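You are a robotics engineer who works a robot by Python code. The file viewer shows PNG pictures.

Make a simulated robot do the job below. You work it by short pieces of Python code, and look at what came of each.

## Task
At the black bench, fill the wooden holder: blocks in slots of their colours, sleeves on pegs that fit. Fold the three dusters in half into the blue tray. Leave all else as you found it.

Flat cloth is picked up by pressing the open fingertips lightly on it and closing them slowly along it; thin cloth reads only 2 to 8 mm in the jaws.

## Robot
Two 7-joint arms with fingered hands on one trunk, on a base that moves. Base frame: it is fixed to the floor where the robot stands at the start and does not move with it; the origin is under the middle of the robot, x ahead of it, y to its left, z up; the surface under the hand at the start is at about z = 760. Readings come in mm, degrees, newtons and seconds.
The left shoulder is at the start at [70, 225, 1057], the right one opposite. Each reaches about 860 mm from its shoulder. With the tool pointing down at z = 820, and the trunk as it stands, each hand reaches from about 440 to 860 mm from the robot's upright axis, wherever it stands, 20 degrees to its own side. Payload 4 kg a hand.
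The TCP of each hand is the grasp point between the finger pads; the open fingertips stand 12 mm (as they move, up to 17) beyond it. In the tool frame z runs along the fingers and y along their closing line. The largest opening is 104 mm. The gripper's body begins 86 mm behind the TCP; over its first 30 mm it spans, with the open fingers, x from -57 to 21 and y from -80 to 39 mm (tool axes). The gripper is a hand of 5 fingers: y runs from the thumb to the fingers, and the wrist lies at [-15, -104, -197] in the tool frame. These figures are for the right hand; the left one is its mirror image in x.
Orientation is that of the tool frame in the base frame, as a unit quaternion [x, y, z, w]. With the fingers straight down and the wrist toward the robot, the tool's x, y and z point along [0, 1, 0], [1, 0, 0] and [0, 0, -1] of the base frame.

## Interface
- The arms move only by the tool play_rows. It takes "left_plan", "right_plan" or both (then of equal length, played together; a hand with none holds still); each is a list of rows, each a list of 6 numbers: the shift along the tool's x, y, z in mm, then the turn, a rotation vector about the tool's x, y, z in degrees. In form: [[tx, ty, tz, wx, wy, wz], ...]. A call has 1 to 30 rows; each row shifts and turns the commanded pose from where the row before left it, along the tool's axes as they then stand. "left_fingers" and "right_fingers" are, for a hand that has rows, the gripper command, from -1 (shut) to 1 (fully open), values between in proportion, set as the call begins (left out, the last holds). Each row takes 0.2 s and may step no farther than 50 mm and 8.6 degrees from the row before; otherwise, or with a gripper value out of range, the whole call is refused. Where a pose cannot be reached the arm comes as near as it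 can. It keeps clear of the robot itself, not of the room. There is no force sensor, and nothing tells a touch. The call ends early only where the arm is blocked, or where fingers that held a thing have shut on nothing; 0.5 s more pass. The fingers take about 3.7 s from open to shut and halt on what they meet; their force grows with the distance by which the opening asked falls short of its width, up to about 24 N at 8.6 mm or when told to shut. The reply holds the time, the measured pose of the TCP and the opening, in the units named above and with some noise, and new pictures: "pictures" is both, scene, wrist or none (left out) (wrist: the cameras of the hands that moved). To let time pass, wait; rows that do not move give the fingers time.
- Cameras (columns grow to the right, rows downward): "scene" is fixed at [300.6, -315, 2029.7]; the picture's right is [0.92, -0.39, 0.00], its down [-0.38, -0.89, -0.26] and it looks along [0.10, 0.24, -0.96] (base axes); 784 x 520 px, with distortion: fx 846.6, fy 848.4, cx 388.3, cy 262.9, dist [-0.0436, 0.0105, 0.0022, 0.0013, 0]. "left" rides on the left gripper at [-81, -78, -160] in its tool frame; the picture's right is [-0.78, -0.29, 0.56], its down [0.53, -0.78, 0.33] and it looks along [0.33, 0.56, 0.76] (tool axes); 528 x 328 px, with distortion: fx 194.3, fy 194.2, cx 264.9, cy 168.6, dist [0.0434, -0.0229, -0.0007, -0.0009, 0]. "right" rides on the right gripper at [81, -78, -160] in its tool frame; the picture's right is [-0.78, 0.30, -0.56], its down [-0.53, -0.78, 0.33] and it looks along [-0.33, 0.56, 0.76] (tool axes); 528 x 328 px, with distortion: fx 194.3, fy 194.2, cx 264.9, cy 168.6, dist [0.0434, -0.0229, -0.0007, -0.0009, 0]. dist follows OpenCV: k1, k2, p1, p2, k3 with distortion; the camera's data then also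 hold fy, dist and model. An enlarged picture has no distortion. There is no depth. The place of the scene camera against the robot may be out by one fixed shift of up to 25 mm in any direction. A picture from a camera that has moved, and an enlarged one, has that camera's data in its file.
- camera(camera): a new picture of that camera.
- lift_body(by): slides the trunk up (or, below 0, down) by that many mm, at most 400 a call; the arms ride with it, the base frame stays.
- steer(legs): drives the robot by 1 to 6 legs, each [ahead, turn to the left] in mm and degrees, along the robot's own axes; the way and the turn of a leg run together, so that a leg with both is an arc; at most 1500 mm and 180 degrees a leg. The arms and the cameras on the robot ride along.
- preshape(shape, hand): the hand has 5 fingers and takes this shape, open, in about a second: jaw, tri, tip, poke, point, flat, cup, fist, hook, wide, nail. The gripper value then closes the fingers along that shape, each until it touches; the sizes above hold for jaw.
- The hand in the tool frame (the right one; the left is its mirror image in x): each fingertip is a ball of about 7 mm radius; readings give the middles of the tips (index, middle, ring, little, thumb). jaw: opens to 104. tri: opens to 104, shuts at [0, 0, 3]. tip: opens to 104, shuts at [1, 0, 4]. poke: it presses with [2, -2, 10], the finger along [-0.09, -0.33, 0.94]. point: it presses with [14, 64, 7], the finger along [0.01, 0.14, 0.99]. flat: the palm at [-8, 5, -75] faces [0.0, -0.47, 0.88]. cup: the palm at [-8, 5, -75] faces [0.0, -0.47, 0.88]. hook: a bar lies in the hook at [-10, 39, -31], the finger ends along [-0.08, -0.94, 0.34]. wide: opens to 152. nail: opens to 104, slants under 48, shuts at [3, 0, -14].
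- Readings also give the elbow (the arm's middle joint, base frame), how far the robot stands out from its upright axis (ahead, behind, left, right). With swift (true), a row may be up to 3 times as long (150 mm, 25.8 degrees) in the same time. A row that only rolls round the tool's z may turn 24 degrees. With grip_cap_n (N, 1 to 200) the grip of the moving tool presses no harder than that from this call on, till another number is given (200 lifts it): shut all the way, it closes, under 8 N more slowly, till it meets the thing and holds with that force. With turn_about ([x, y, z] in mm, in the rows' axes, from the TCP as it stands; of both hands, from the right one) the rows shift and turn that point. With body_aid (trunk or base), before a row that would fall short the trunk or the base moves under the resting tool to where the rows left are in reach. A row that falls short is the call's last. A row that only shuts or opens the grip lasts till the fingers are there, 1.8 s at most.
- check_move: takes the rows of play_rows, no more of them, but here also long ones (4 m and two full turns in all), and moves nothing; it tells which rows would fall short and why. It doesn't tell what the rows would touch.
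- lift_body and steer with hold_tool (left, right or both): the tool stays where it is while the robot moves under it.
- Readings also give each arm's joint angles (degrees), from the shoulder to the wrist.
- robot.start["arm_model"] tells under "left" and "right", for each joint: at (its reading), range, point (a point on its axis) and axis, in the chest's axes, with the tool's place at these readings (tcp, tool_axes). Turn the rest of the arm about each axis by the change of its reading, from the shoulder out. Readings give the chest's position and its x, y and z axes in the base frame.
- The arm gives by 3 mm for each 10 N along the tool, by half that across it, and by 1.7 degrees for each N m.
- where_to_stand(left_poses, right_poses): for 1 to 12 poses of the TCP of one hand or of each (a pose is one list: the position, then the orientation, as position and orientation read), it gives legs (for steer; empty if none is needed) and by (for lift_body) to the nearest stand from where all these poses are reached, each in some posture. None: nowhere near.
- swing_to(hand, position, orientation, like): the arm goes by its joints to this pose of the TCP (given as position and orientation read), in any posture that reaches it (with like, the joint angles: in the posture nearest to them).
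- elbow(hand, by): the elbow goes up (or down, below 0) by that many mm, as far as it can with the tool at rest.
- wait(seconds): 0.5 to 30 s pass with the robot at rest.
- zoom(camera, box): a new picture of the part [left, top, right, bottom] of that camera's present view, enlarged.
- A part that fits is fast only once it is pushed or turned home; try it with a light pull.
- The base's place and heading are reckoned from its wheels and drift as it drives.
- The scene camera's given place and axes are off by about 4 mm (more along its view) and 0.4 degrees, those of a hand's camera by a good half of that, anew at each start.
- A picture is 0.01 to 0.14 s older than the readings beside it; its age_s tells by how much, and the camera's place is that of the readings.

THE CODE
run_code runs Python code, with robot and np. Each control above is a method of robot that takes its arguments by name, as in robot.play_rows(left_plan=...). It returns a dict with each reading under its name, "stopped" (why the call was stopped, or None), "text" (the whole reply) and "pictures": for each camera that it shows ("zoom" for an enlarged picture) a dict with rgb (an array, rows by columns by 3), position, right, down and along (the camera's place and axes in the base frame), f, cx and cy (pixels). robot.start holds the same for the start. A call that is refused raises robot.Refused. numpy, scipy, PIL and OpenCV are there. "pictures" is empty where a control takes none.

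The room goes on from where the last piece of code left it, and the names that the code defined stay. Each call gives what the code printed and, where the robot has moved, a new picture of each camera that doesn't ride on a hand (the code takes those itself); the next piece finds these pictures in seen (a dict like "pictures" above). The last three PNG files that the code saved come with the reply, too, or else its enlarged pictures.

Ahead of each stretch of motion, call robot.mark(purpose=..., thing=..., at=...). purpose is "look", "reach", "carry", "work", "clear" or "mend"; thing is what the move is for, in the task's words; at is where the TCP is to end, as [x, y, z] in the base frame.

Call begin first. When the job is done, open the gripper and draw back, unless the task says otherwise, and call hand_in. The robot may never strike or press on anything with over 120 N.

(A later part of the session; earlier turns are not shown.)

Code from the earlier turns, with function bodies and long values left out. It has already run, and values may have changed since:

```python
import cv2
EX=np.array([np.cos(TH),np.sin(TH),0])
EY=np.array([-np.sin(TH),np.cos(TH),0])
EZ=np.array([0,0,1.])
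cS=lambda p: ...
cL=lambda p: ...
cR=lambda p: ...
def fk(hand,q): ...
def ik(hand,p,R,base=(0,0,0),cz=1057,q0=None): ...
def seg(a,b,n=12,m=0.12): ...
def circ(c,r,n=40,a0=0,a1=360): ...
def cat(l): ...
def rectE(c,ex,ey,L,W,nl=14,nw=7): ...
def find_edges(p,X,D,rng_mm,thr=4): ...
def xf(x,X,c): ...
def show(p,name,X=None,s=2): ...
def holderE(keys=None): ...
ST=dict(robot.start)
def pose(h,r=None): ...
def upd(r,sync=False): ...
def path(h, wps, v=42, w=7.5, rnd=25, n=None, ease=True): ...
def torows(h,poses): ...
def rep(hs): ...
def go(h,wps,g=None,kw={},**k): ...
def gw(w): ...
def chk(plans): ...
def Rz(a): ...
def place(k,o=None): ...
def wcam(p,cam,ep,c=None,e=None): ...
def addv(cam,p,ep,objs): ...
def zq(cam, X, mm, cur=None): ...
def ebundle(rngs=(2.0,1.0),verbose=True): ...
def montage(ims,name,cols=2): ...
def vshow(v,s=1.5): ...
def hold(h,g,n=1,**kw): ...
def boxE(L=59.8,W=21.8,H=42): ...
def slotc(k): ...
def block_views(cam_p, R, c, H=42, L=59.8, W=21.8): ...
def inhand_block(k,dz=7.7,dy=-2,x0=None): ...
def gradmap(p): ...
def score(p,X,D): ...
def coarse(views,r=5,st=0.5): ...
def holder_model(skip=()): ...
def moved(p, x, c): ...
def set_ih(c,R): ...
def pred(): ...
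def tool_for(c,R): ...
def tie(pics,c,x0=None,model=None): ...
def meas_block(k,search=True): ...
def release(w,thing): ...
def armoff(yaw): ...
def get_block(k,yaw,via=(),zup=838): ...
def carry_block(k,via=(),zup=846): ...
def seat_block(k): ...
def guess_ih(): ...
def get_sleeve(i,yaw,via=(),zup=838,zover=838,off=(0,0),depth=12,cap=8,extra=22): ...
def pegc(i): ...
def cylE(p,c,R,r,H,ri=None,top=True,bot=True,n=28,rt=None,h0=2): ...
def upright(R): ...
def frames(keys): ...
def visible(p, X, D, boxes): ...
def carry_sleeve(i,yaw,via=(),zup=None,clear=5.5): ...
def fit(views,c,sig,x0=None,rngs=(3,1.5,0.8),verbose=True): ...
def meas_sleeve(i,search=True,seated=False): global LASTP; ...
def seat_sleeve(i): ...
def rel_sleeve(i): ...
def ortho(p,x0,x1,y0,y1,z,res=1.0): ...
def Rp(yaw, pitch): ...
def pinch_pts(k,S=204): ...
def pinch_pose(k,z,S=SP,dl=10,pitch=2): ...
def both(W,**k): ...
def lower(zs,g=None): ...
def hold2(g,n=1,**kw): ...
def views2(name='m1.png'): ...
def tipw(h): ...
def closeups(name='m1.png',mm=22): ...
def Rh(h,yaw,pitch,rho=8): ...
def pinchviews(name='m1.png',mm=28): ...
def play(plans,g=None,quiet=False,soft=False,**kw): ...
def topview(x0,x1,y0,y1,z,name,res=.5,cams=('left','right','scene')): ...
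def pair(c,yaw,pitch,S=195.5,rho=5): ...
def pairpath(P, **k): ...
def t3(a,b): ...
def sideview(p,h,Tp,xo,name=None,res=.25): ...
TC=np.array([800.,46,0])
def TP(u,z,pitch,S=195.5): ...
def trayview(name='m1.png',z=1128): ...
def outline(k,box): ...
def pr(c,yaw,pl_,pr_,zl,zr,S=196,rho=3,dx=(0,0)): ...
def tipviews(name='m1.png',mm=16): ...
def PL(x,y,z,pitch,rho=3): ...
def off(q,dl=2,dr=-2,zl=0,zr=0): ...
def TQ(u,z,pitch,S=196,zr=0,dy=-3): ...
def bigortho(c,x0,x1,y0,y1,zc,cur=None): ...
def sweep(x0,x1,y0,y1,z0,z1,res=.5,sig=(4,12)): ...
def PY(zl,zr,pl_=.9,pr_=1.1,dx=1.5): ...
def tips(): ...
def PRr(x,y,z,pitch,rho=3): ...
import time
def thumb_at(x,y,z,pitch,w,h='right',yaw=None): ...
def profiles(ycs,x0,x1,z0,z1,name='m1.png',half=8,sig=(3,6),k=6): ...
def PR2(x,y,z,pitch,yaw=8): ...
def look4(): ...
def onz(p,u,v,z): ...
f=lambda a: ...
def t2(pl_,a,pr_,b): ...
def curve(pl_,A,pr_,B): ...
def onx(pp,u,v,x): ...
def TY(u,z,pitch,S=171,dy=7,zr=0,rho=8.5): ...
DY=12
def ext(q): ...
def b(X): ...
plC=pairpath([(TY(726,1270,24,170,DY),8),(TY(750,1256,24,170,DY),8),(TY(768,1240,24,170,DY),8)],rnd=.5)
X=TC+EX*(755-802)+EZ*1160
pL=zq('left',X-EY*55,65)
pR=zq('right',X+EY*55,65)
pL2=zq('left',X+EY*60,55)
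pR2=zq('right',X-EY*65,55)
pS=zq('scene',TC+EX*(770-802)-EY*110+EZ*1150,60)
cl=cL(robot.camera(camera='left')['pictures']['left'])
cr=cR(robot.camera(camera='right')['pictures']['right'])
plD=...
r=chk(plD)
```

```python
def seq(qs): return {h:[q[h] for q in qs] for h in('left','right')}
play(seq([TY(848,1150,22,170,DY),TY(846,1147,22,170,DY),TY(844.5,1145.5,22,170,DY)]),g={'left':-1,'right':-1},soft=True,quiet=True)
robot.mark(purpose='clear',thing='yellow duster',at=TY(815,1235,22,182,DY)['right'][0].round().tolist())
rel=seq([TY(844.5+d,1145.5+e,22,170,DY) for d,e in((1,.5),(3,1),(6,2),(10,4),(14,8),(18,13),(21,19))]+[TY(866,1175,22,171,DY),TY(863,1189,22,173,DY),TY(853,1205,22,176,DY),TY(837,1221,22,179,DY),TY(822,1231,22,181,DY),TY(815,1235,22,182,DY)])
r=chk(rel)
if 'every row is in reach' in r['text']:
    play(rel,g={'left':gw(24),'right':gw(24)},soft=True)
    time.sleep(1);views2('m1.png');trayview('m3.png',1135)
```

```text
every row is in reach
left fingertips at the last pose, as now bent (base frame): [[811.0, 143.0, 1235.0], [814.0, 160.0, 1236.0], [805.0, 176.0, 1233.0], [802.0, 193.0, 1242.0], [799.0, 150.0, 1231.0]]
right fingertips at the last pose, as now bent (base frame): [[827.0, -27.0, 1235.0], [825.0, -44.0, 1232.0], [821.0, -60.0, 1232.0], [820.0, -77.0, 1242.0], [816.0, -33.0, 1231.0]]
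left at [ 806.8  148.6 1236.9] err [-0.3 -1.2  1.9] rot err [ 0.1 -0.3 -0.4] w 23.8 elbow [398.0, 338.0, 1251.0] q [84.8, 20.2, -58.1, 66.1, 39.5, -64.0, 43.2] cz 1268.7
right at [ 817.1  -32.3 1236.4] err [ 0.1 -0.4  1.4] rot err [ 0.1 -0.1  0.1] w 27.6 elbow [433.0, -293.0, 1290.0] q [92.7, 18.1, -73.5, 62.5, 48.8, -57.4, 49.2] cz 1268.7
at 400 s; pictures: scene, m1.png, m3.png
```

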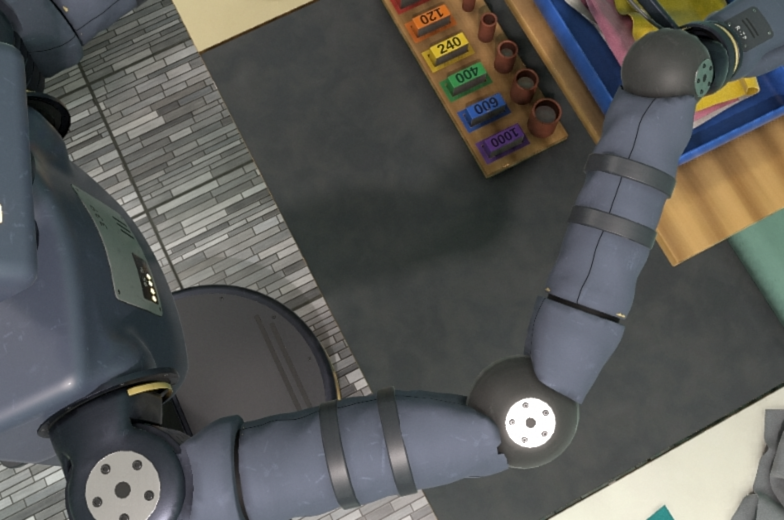

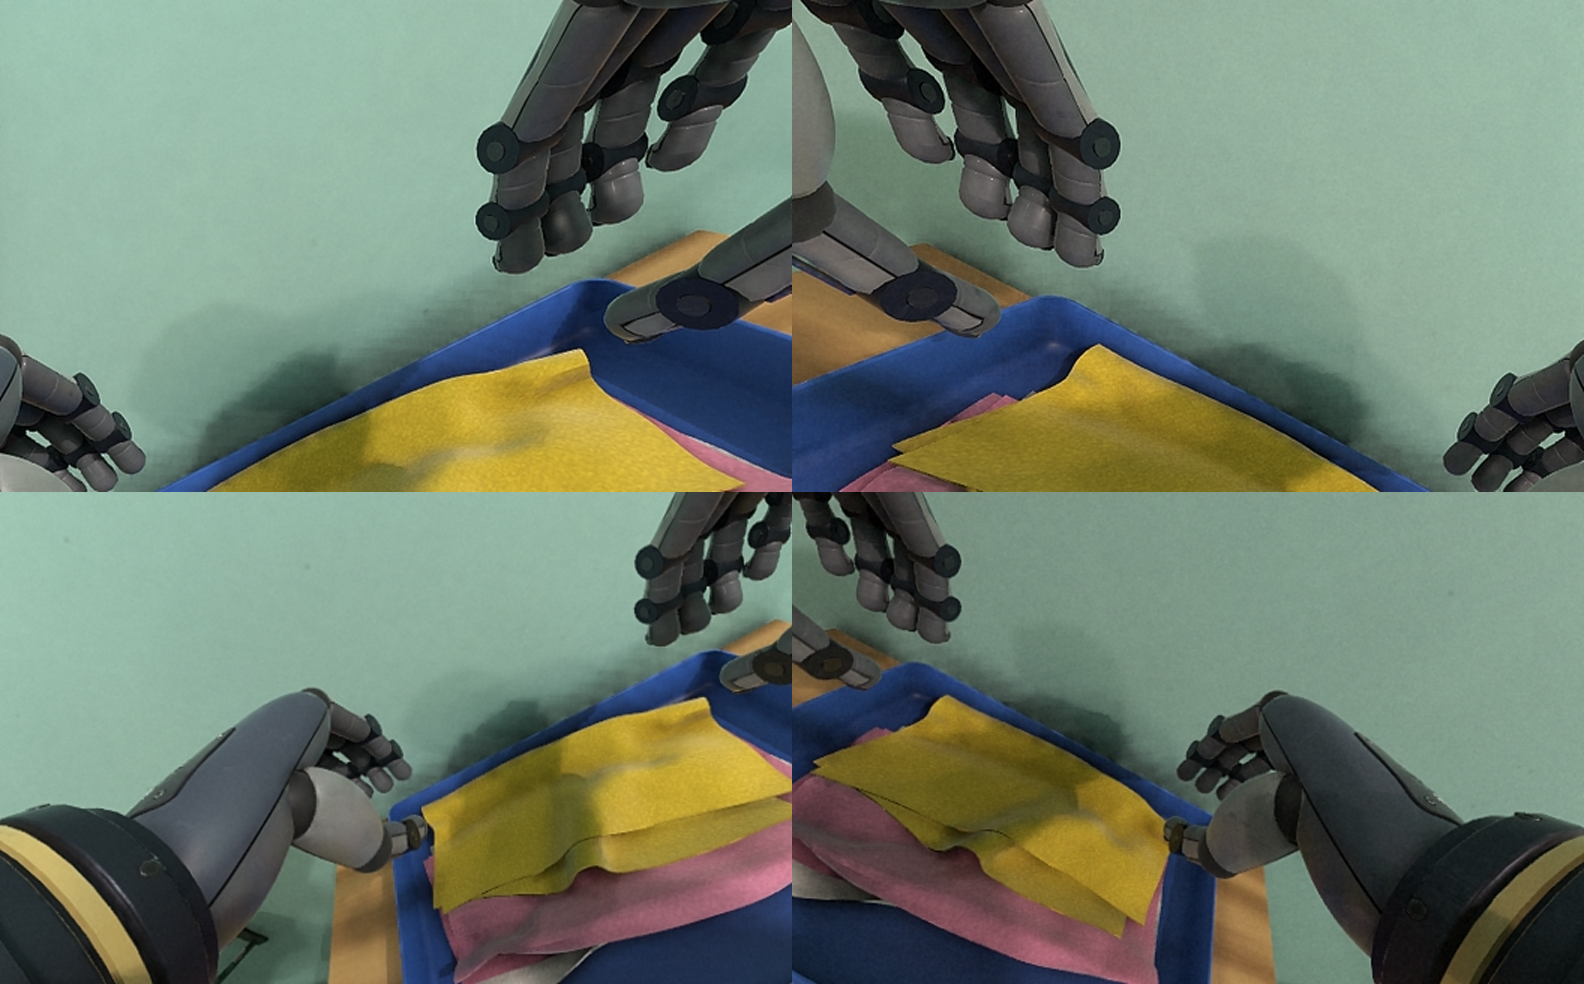

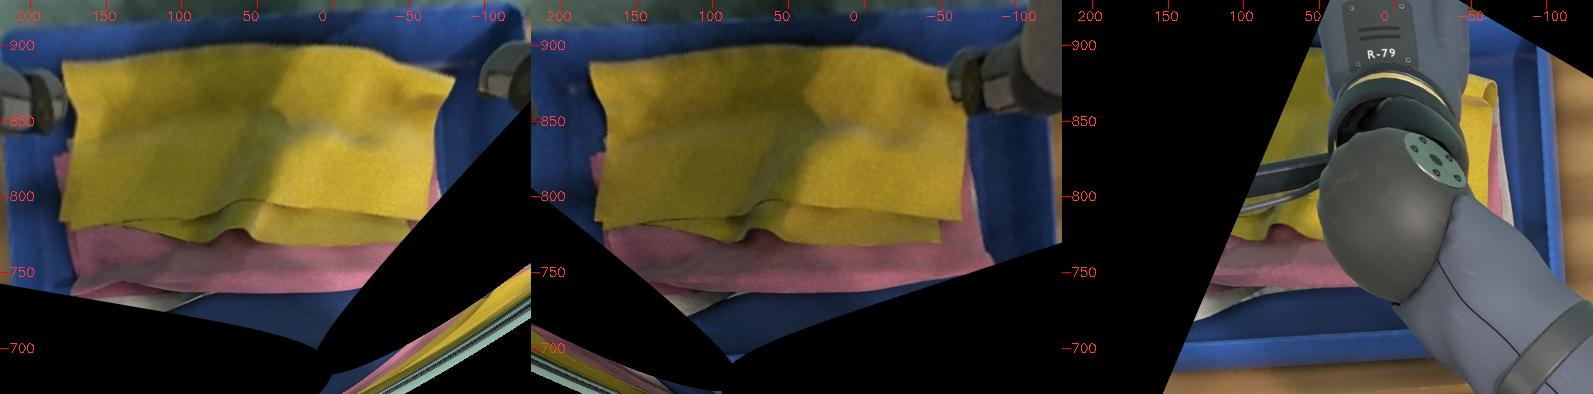

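```python
X=TC+EX*(850-802)+EZ*1140
pL=zq('left',X-EY*70,65);pR=zq('right',X+EY*70,65);pL2=zq('left',X+EY*85,60);pR2=zq('right',X-EY*85,60)
montage([np.clip((show(p_,None,None,1.5)/255.)**.8*255,0,255).astype(np.uint8) for p_ in (pL,pR,pL2,pR2)],'m2.png')
profiles([-30,20,70,130],720,915,1112,1172,half=8,k=4)
pS=zq('scene',TC+EX*(830-802)-EY*110+EZ*1135,55);show(pS,'m3.png',None,1.3);
```

```text
at 400 s; pictures: m2.png, m1.png, m3.png
```

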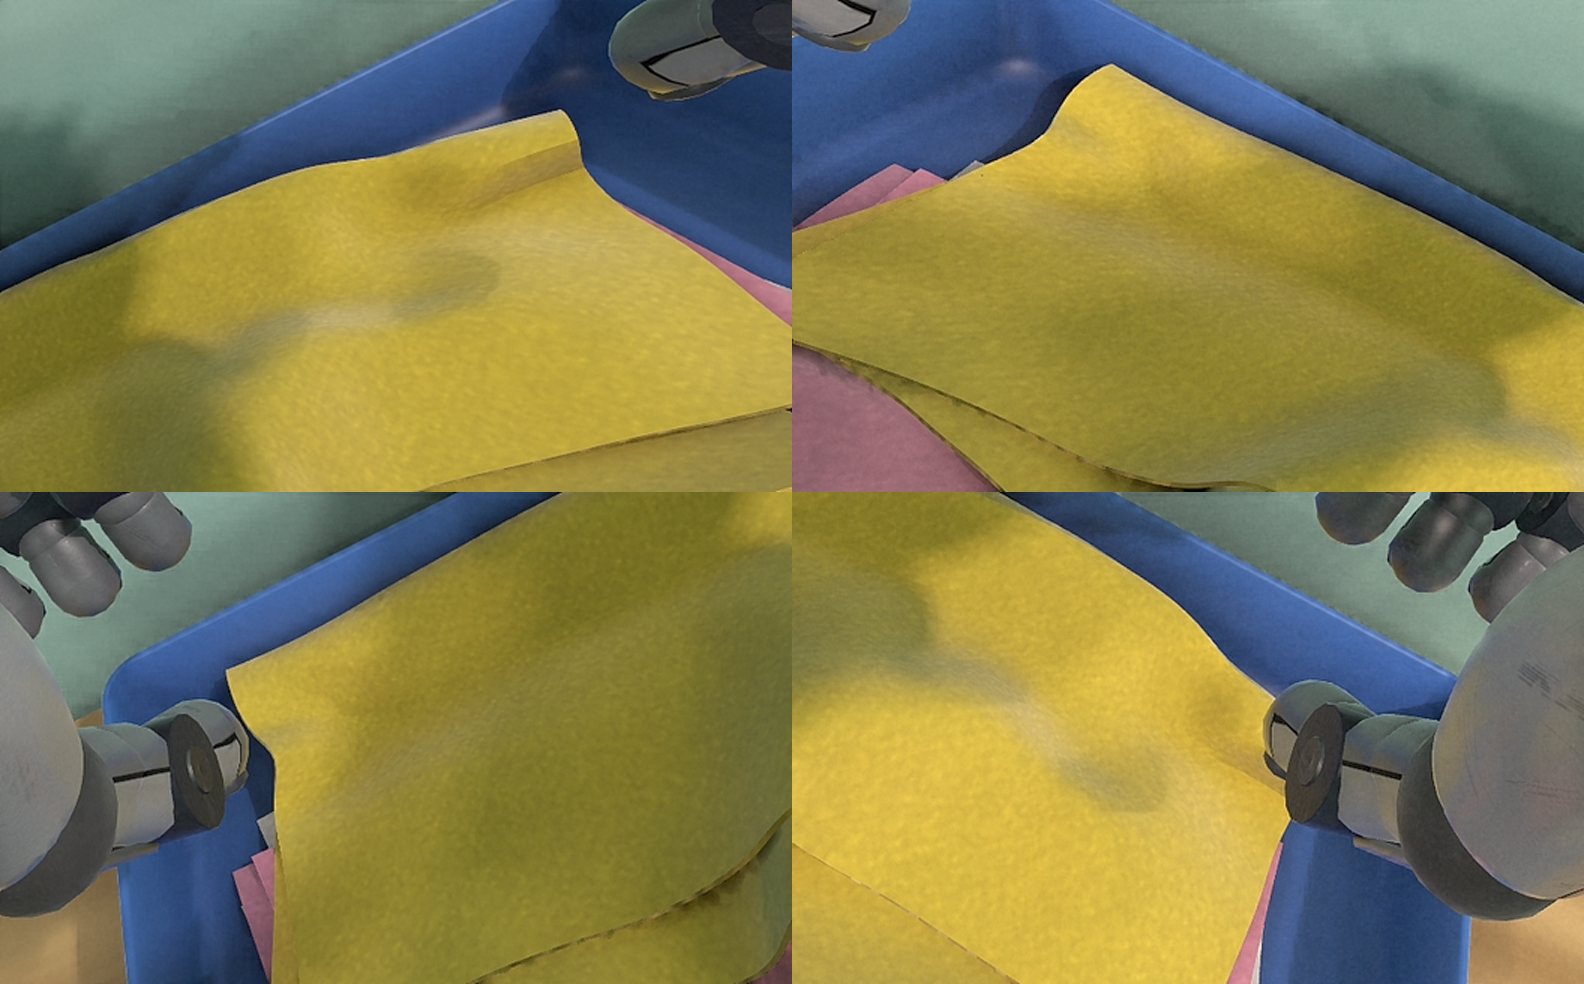

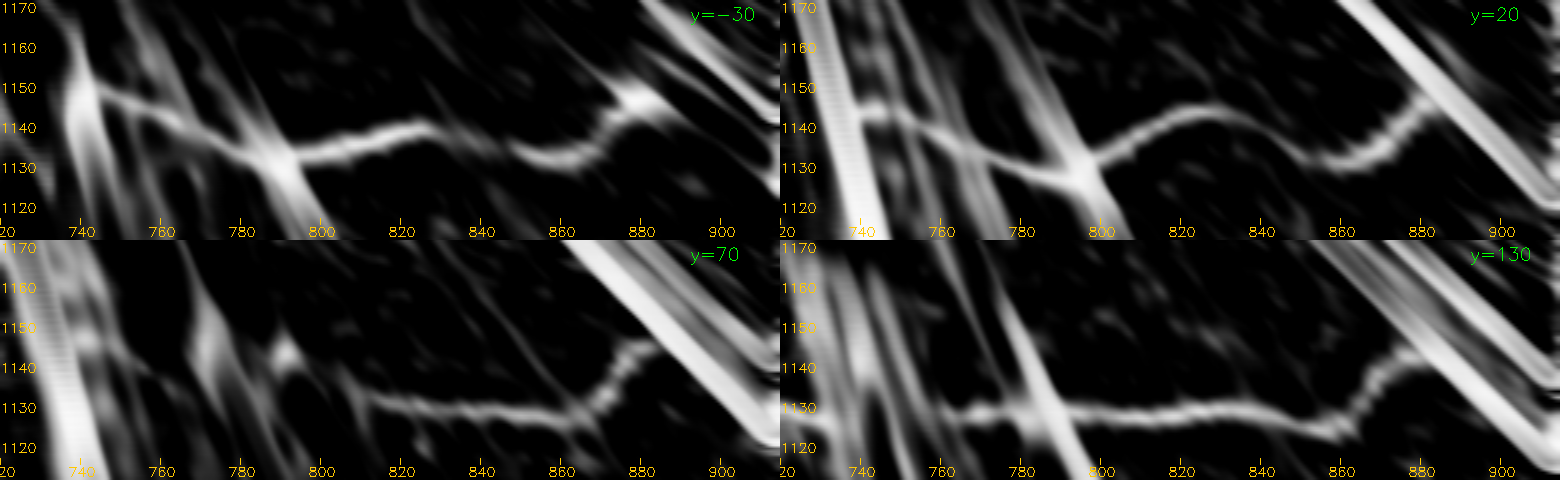

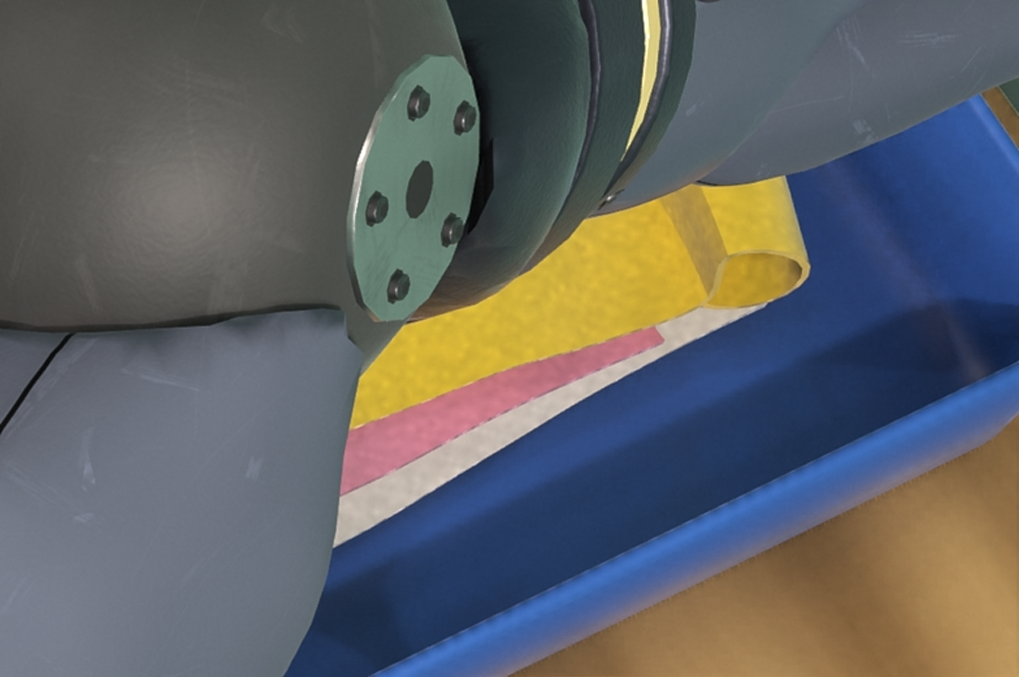

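```python
qE=TY(545,1215,20,330,0,0,5)
robot.mark(purpose='clear',thing='yellow duster',at=qE['right'][0].round().tolist())
pl=pairpath([(TY(720,1242,22,215,8),None),(qE,None)],v=34,rnd=1.5)
r=chk(pl)
if 'every row is in reach' in r['text']:
    play(pl,g={'left':1,'right':1},soft=True)
    time.sleep(2)
    topview(660,950,-170,260,1135,'m3.png',.8)
    topview(590,790,30,480,790,'m2.png',.8)
    views2('m1.png')
```

```text
every row is in reach
left fingertips at the last pose, as now bent (base frame): [[552.0, 186.0, 1219.0], [552.0, 203.0, 1218.0], [551.0, 219.0, 1221.0], [548.0, 236.0, 1232.0], [515.0, 189.0, 1207.0]]
right fingertips at the last pose, as now bent (base frame): [[573.0, -132.0, 1220.0], [575.0, -148.0, 1218.0], [576.0, -166.0, 1221.0], [575.0, -181.0, 1231.0], [537.0, -140.0, 1207.0]]
left at [ 533.1  190.8 1216.4] err [ 0.  -0.2  1.4] rot err [ 0.4 -0.4 -0.4] w 98.2 elbow [292.1, 480.0, 1228.0] q [75.6, 50.8, -52.7, 133.0, 45.5, -94.2, 68.0] cz 1271.3
right at [ 554.7 -139.7 1215.8] err [ 0.3 -1.3  0.8] rot err [ 0.1 -0.   0. ] w 96.0 elbow [326.0, -476.0, 1277.0] q [89.5, 55.4, -69.1, 131.6, 50.3, -83.6, 72.8] cz 1271.3
at 406 s; pictures: scene, m3.png, m2.png, m1.png
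```

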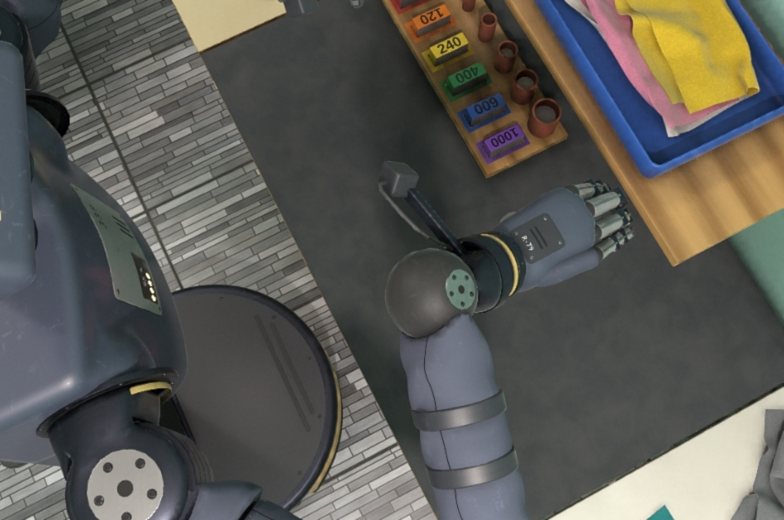

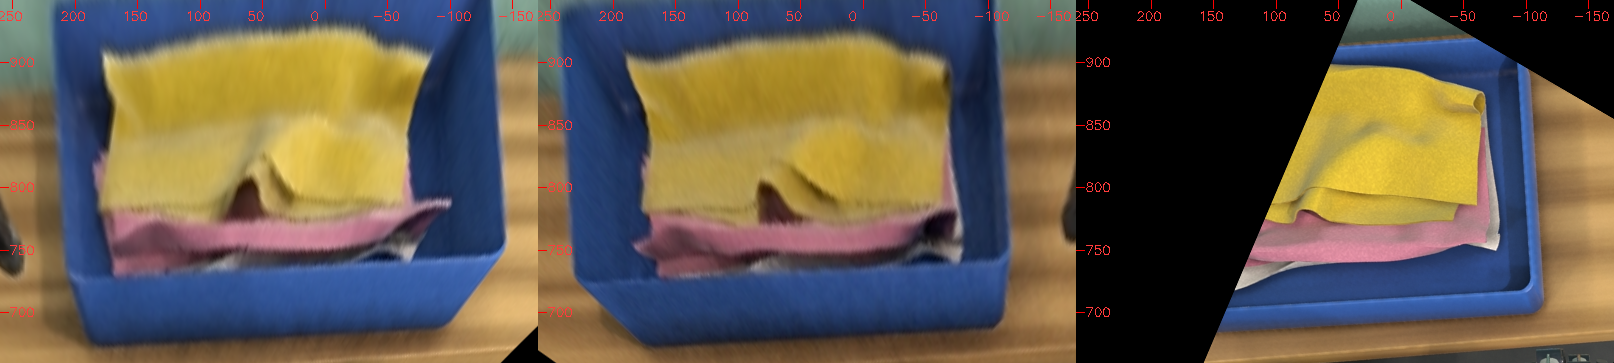

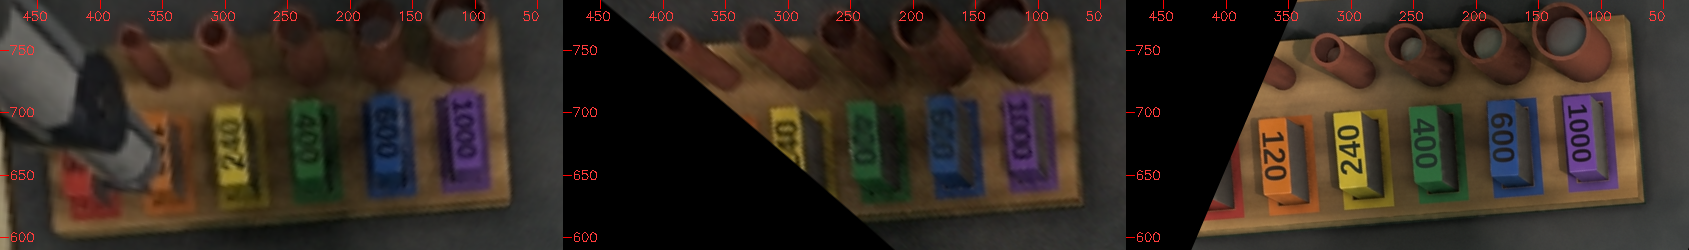

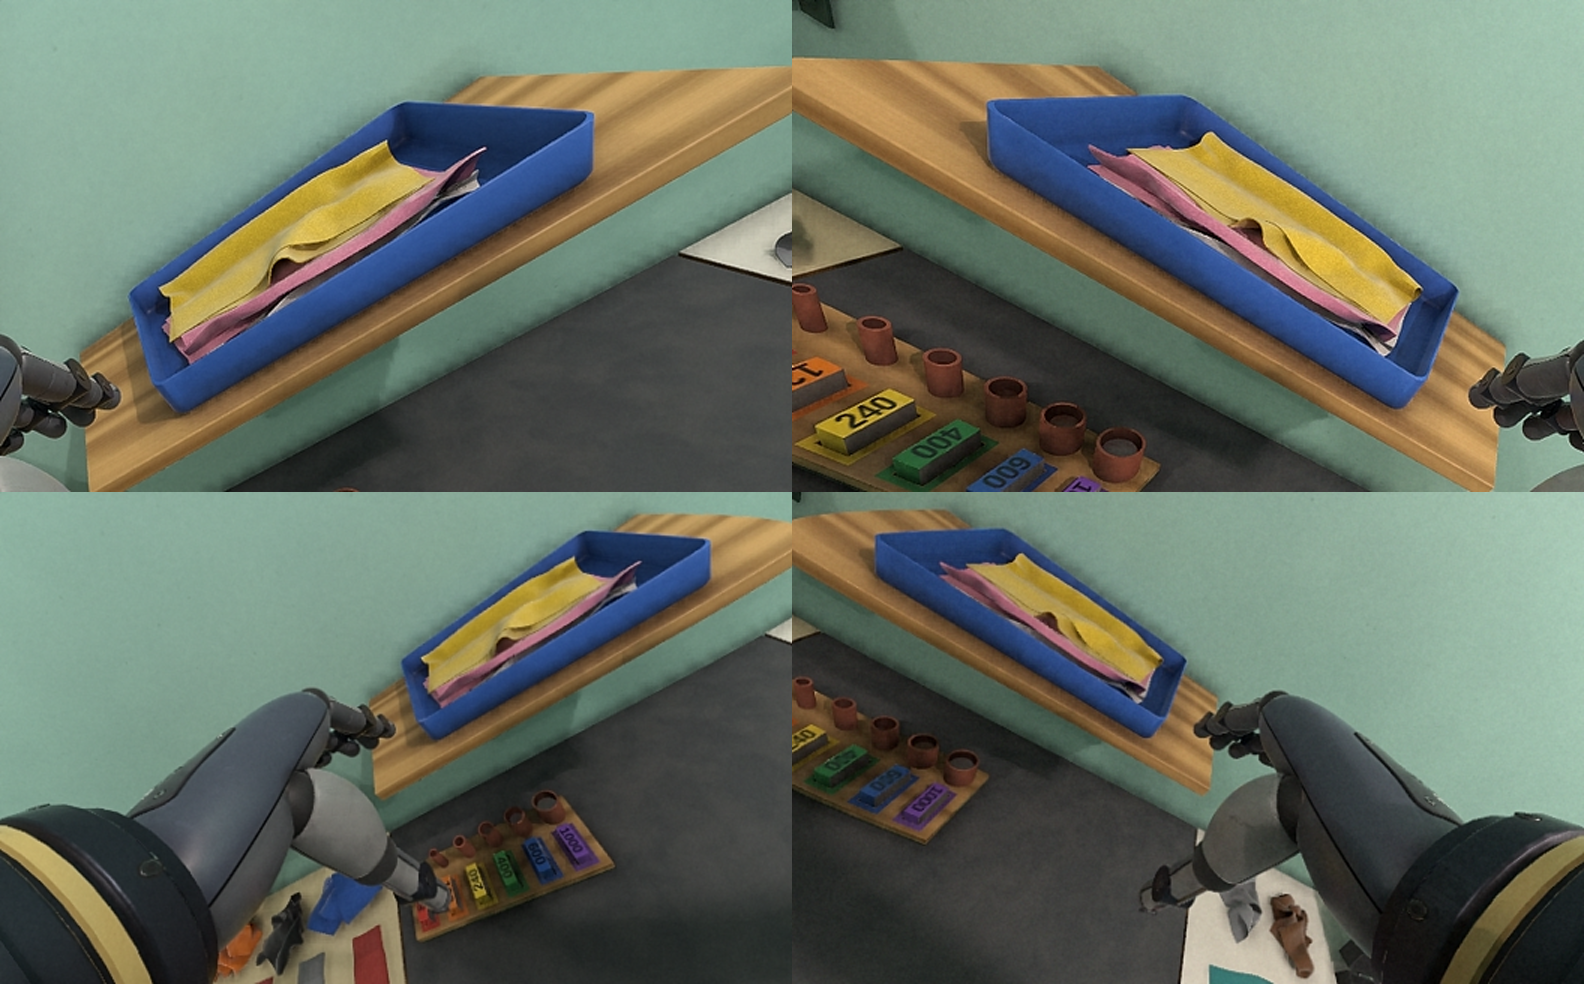

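```python
now=robot.camera(camera='scene')['pictures']['scene']['rgb']
a=robot.start['pictures']['scene']['rgb']
d=np.clip(np.abs(cv2.GaussianBlur(now,(3,3),0).astype(int)-cv2.GaussianBlur(a,(3,3),0).astype(int))*3,0,255).astype(np.uint8)
montage([a,now,d,(a//2+now//2)],'m1.png')
print(ST['left_opening'] if 'left_opening' in ST else '',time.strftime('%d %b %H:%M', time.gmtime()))
```

```text
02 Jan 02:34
at 408 s; pictures: m1.png
```

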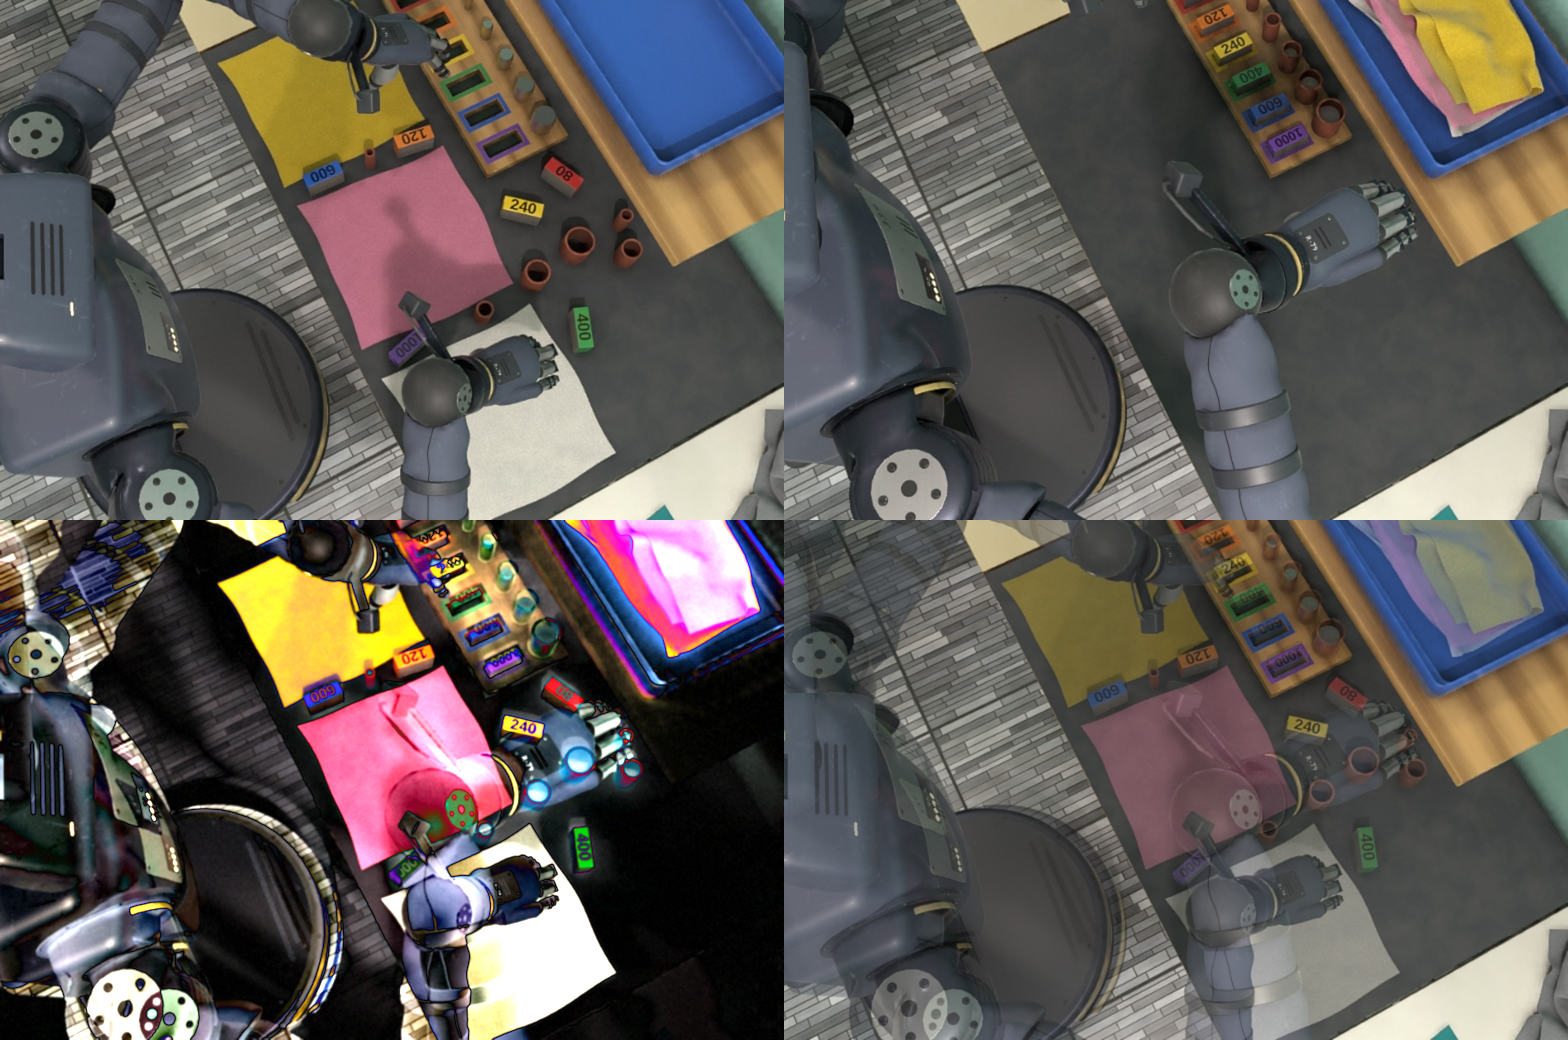

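```python
P0=cS(robot.start['pictures']['scene']);P1=cS(robot.camera(camera='scene')['pictures']['scene'])
ims=[ortho(P,670,930,-130,140,1160,.5)[0].copy() for P in (P0,P1)]
def blue(im): im=im.astype(int);return (im[...,2]-im[...,0]>45)
for im in ims:
    m=blue(im);out=[]
    for y in (90,20,-70):
        c=int((140-y)/.5);r=np.where(m[:,c])[0];out.append(('near x',y,930-r.max()*.5))
    for x in (730,800,860):
        r=int((930-x)/.5);c=np.where(m[r])[0];out.append(('right y',x,140-c.max()*.5))
    print(out)
montage(ims,'m1.png')
print({k:v for k,v in ST.items() if 'base' in k})
```

```text
[('near x', 90, np.float64(683.0)), ('near x', 20, np.float64(688.5)), ('near x', -70, np.float64(695.5)), ('right y', 730, np.float64(-116.0)), ('right y', 800, np.float64(-110.0)), ('right y', 860, np.float64(-105.0))]
[('near x', 90, np.float64(680.0)), ('near x', 20, np.float64(682.5)), ('near x', -70, np.float64(688.0)), ('right y', 730, np.float64(-115.5)), ('right y', 800, np.float64(-111.0)), ('right y', 860, np.float64(-107.0))]
{}
at 410 s; pictures: m1.png
```

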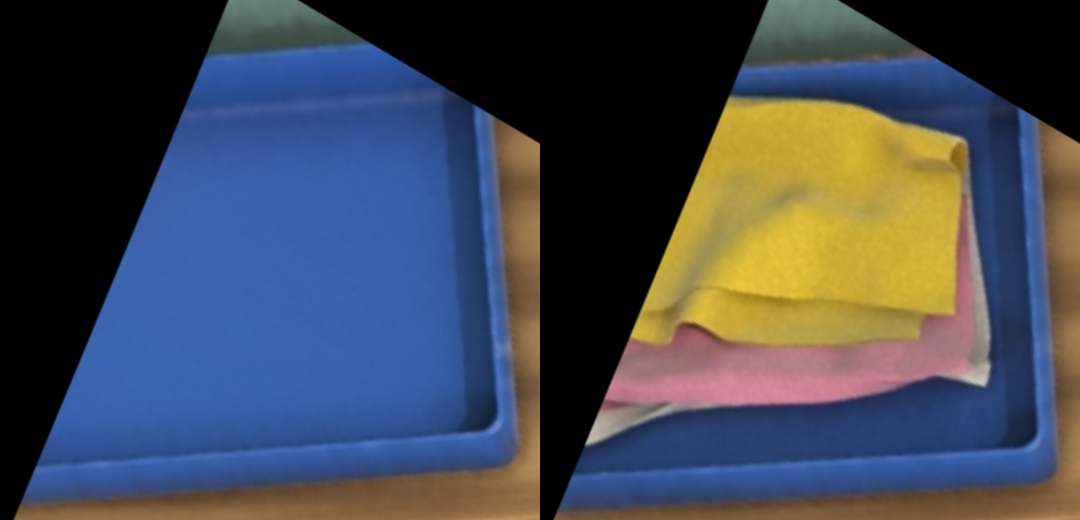

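Request:
hand_in()

```text
Handed in.
```

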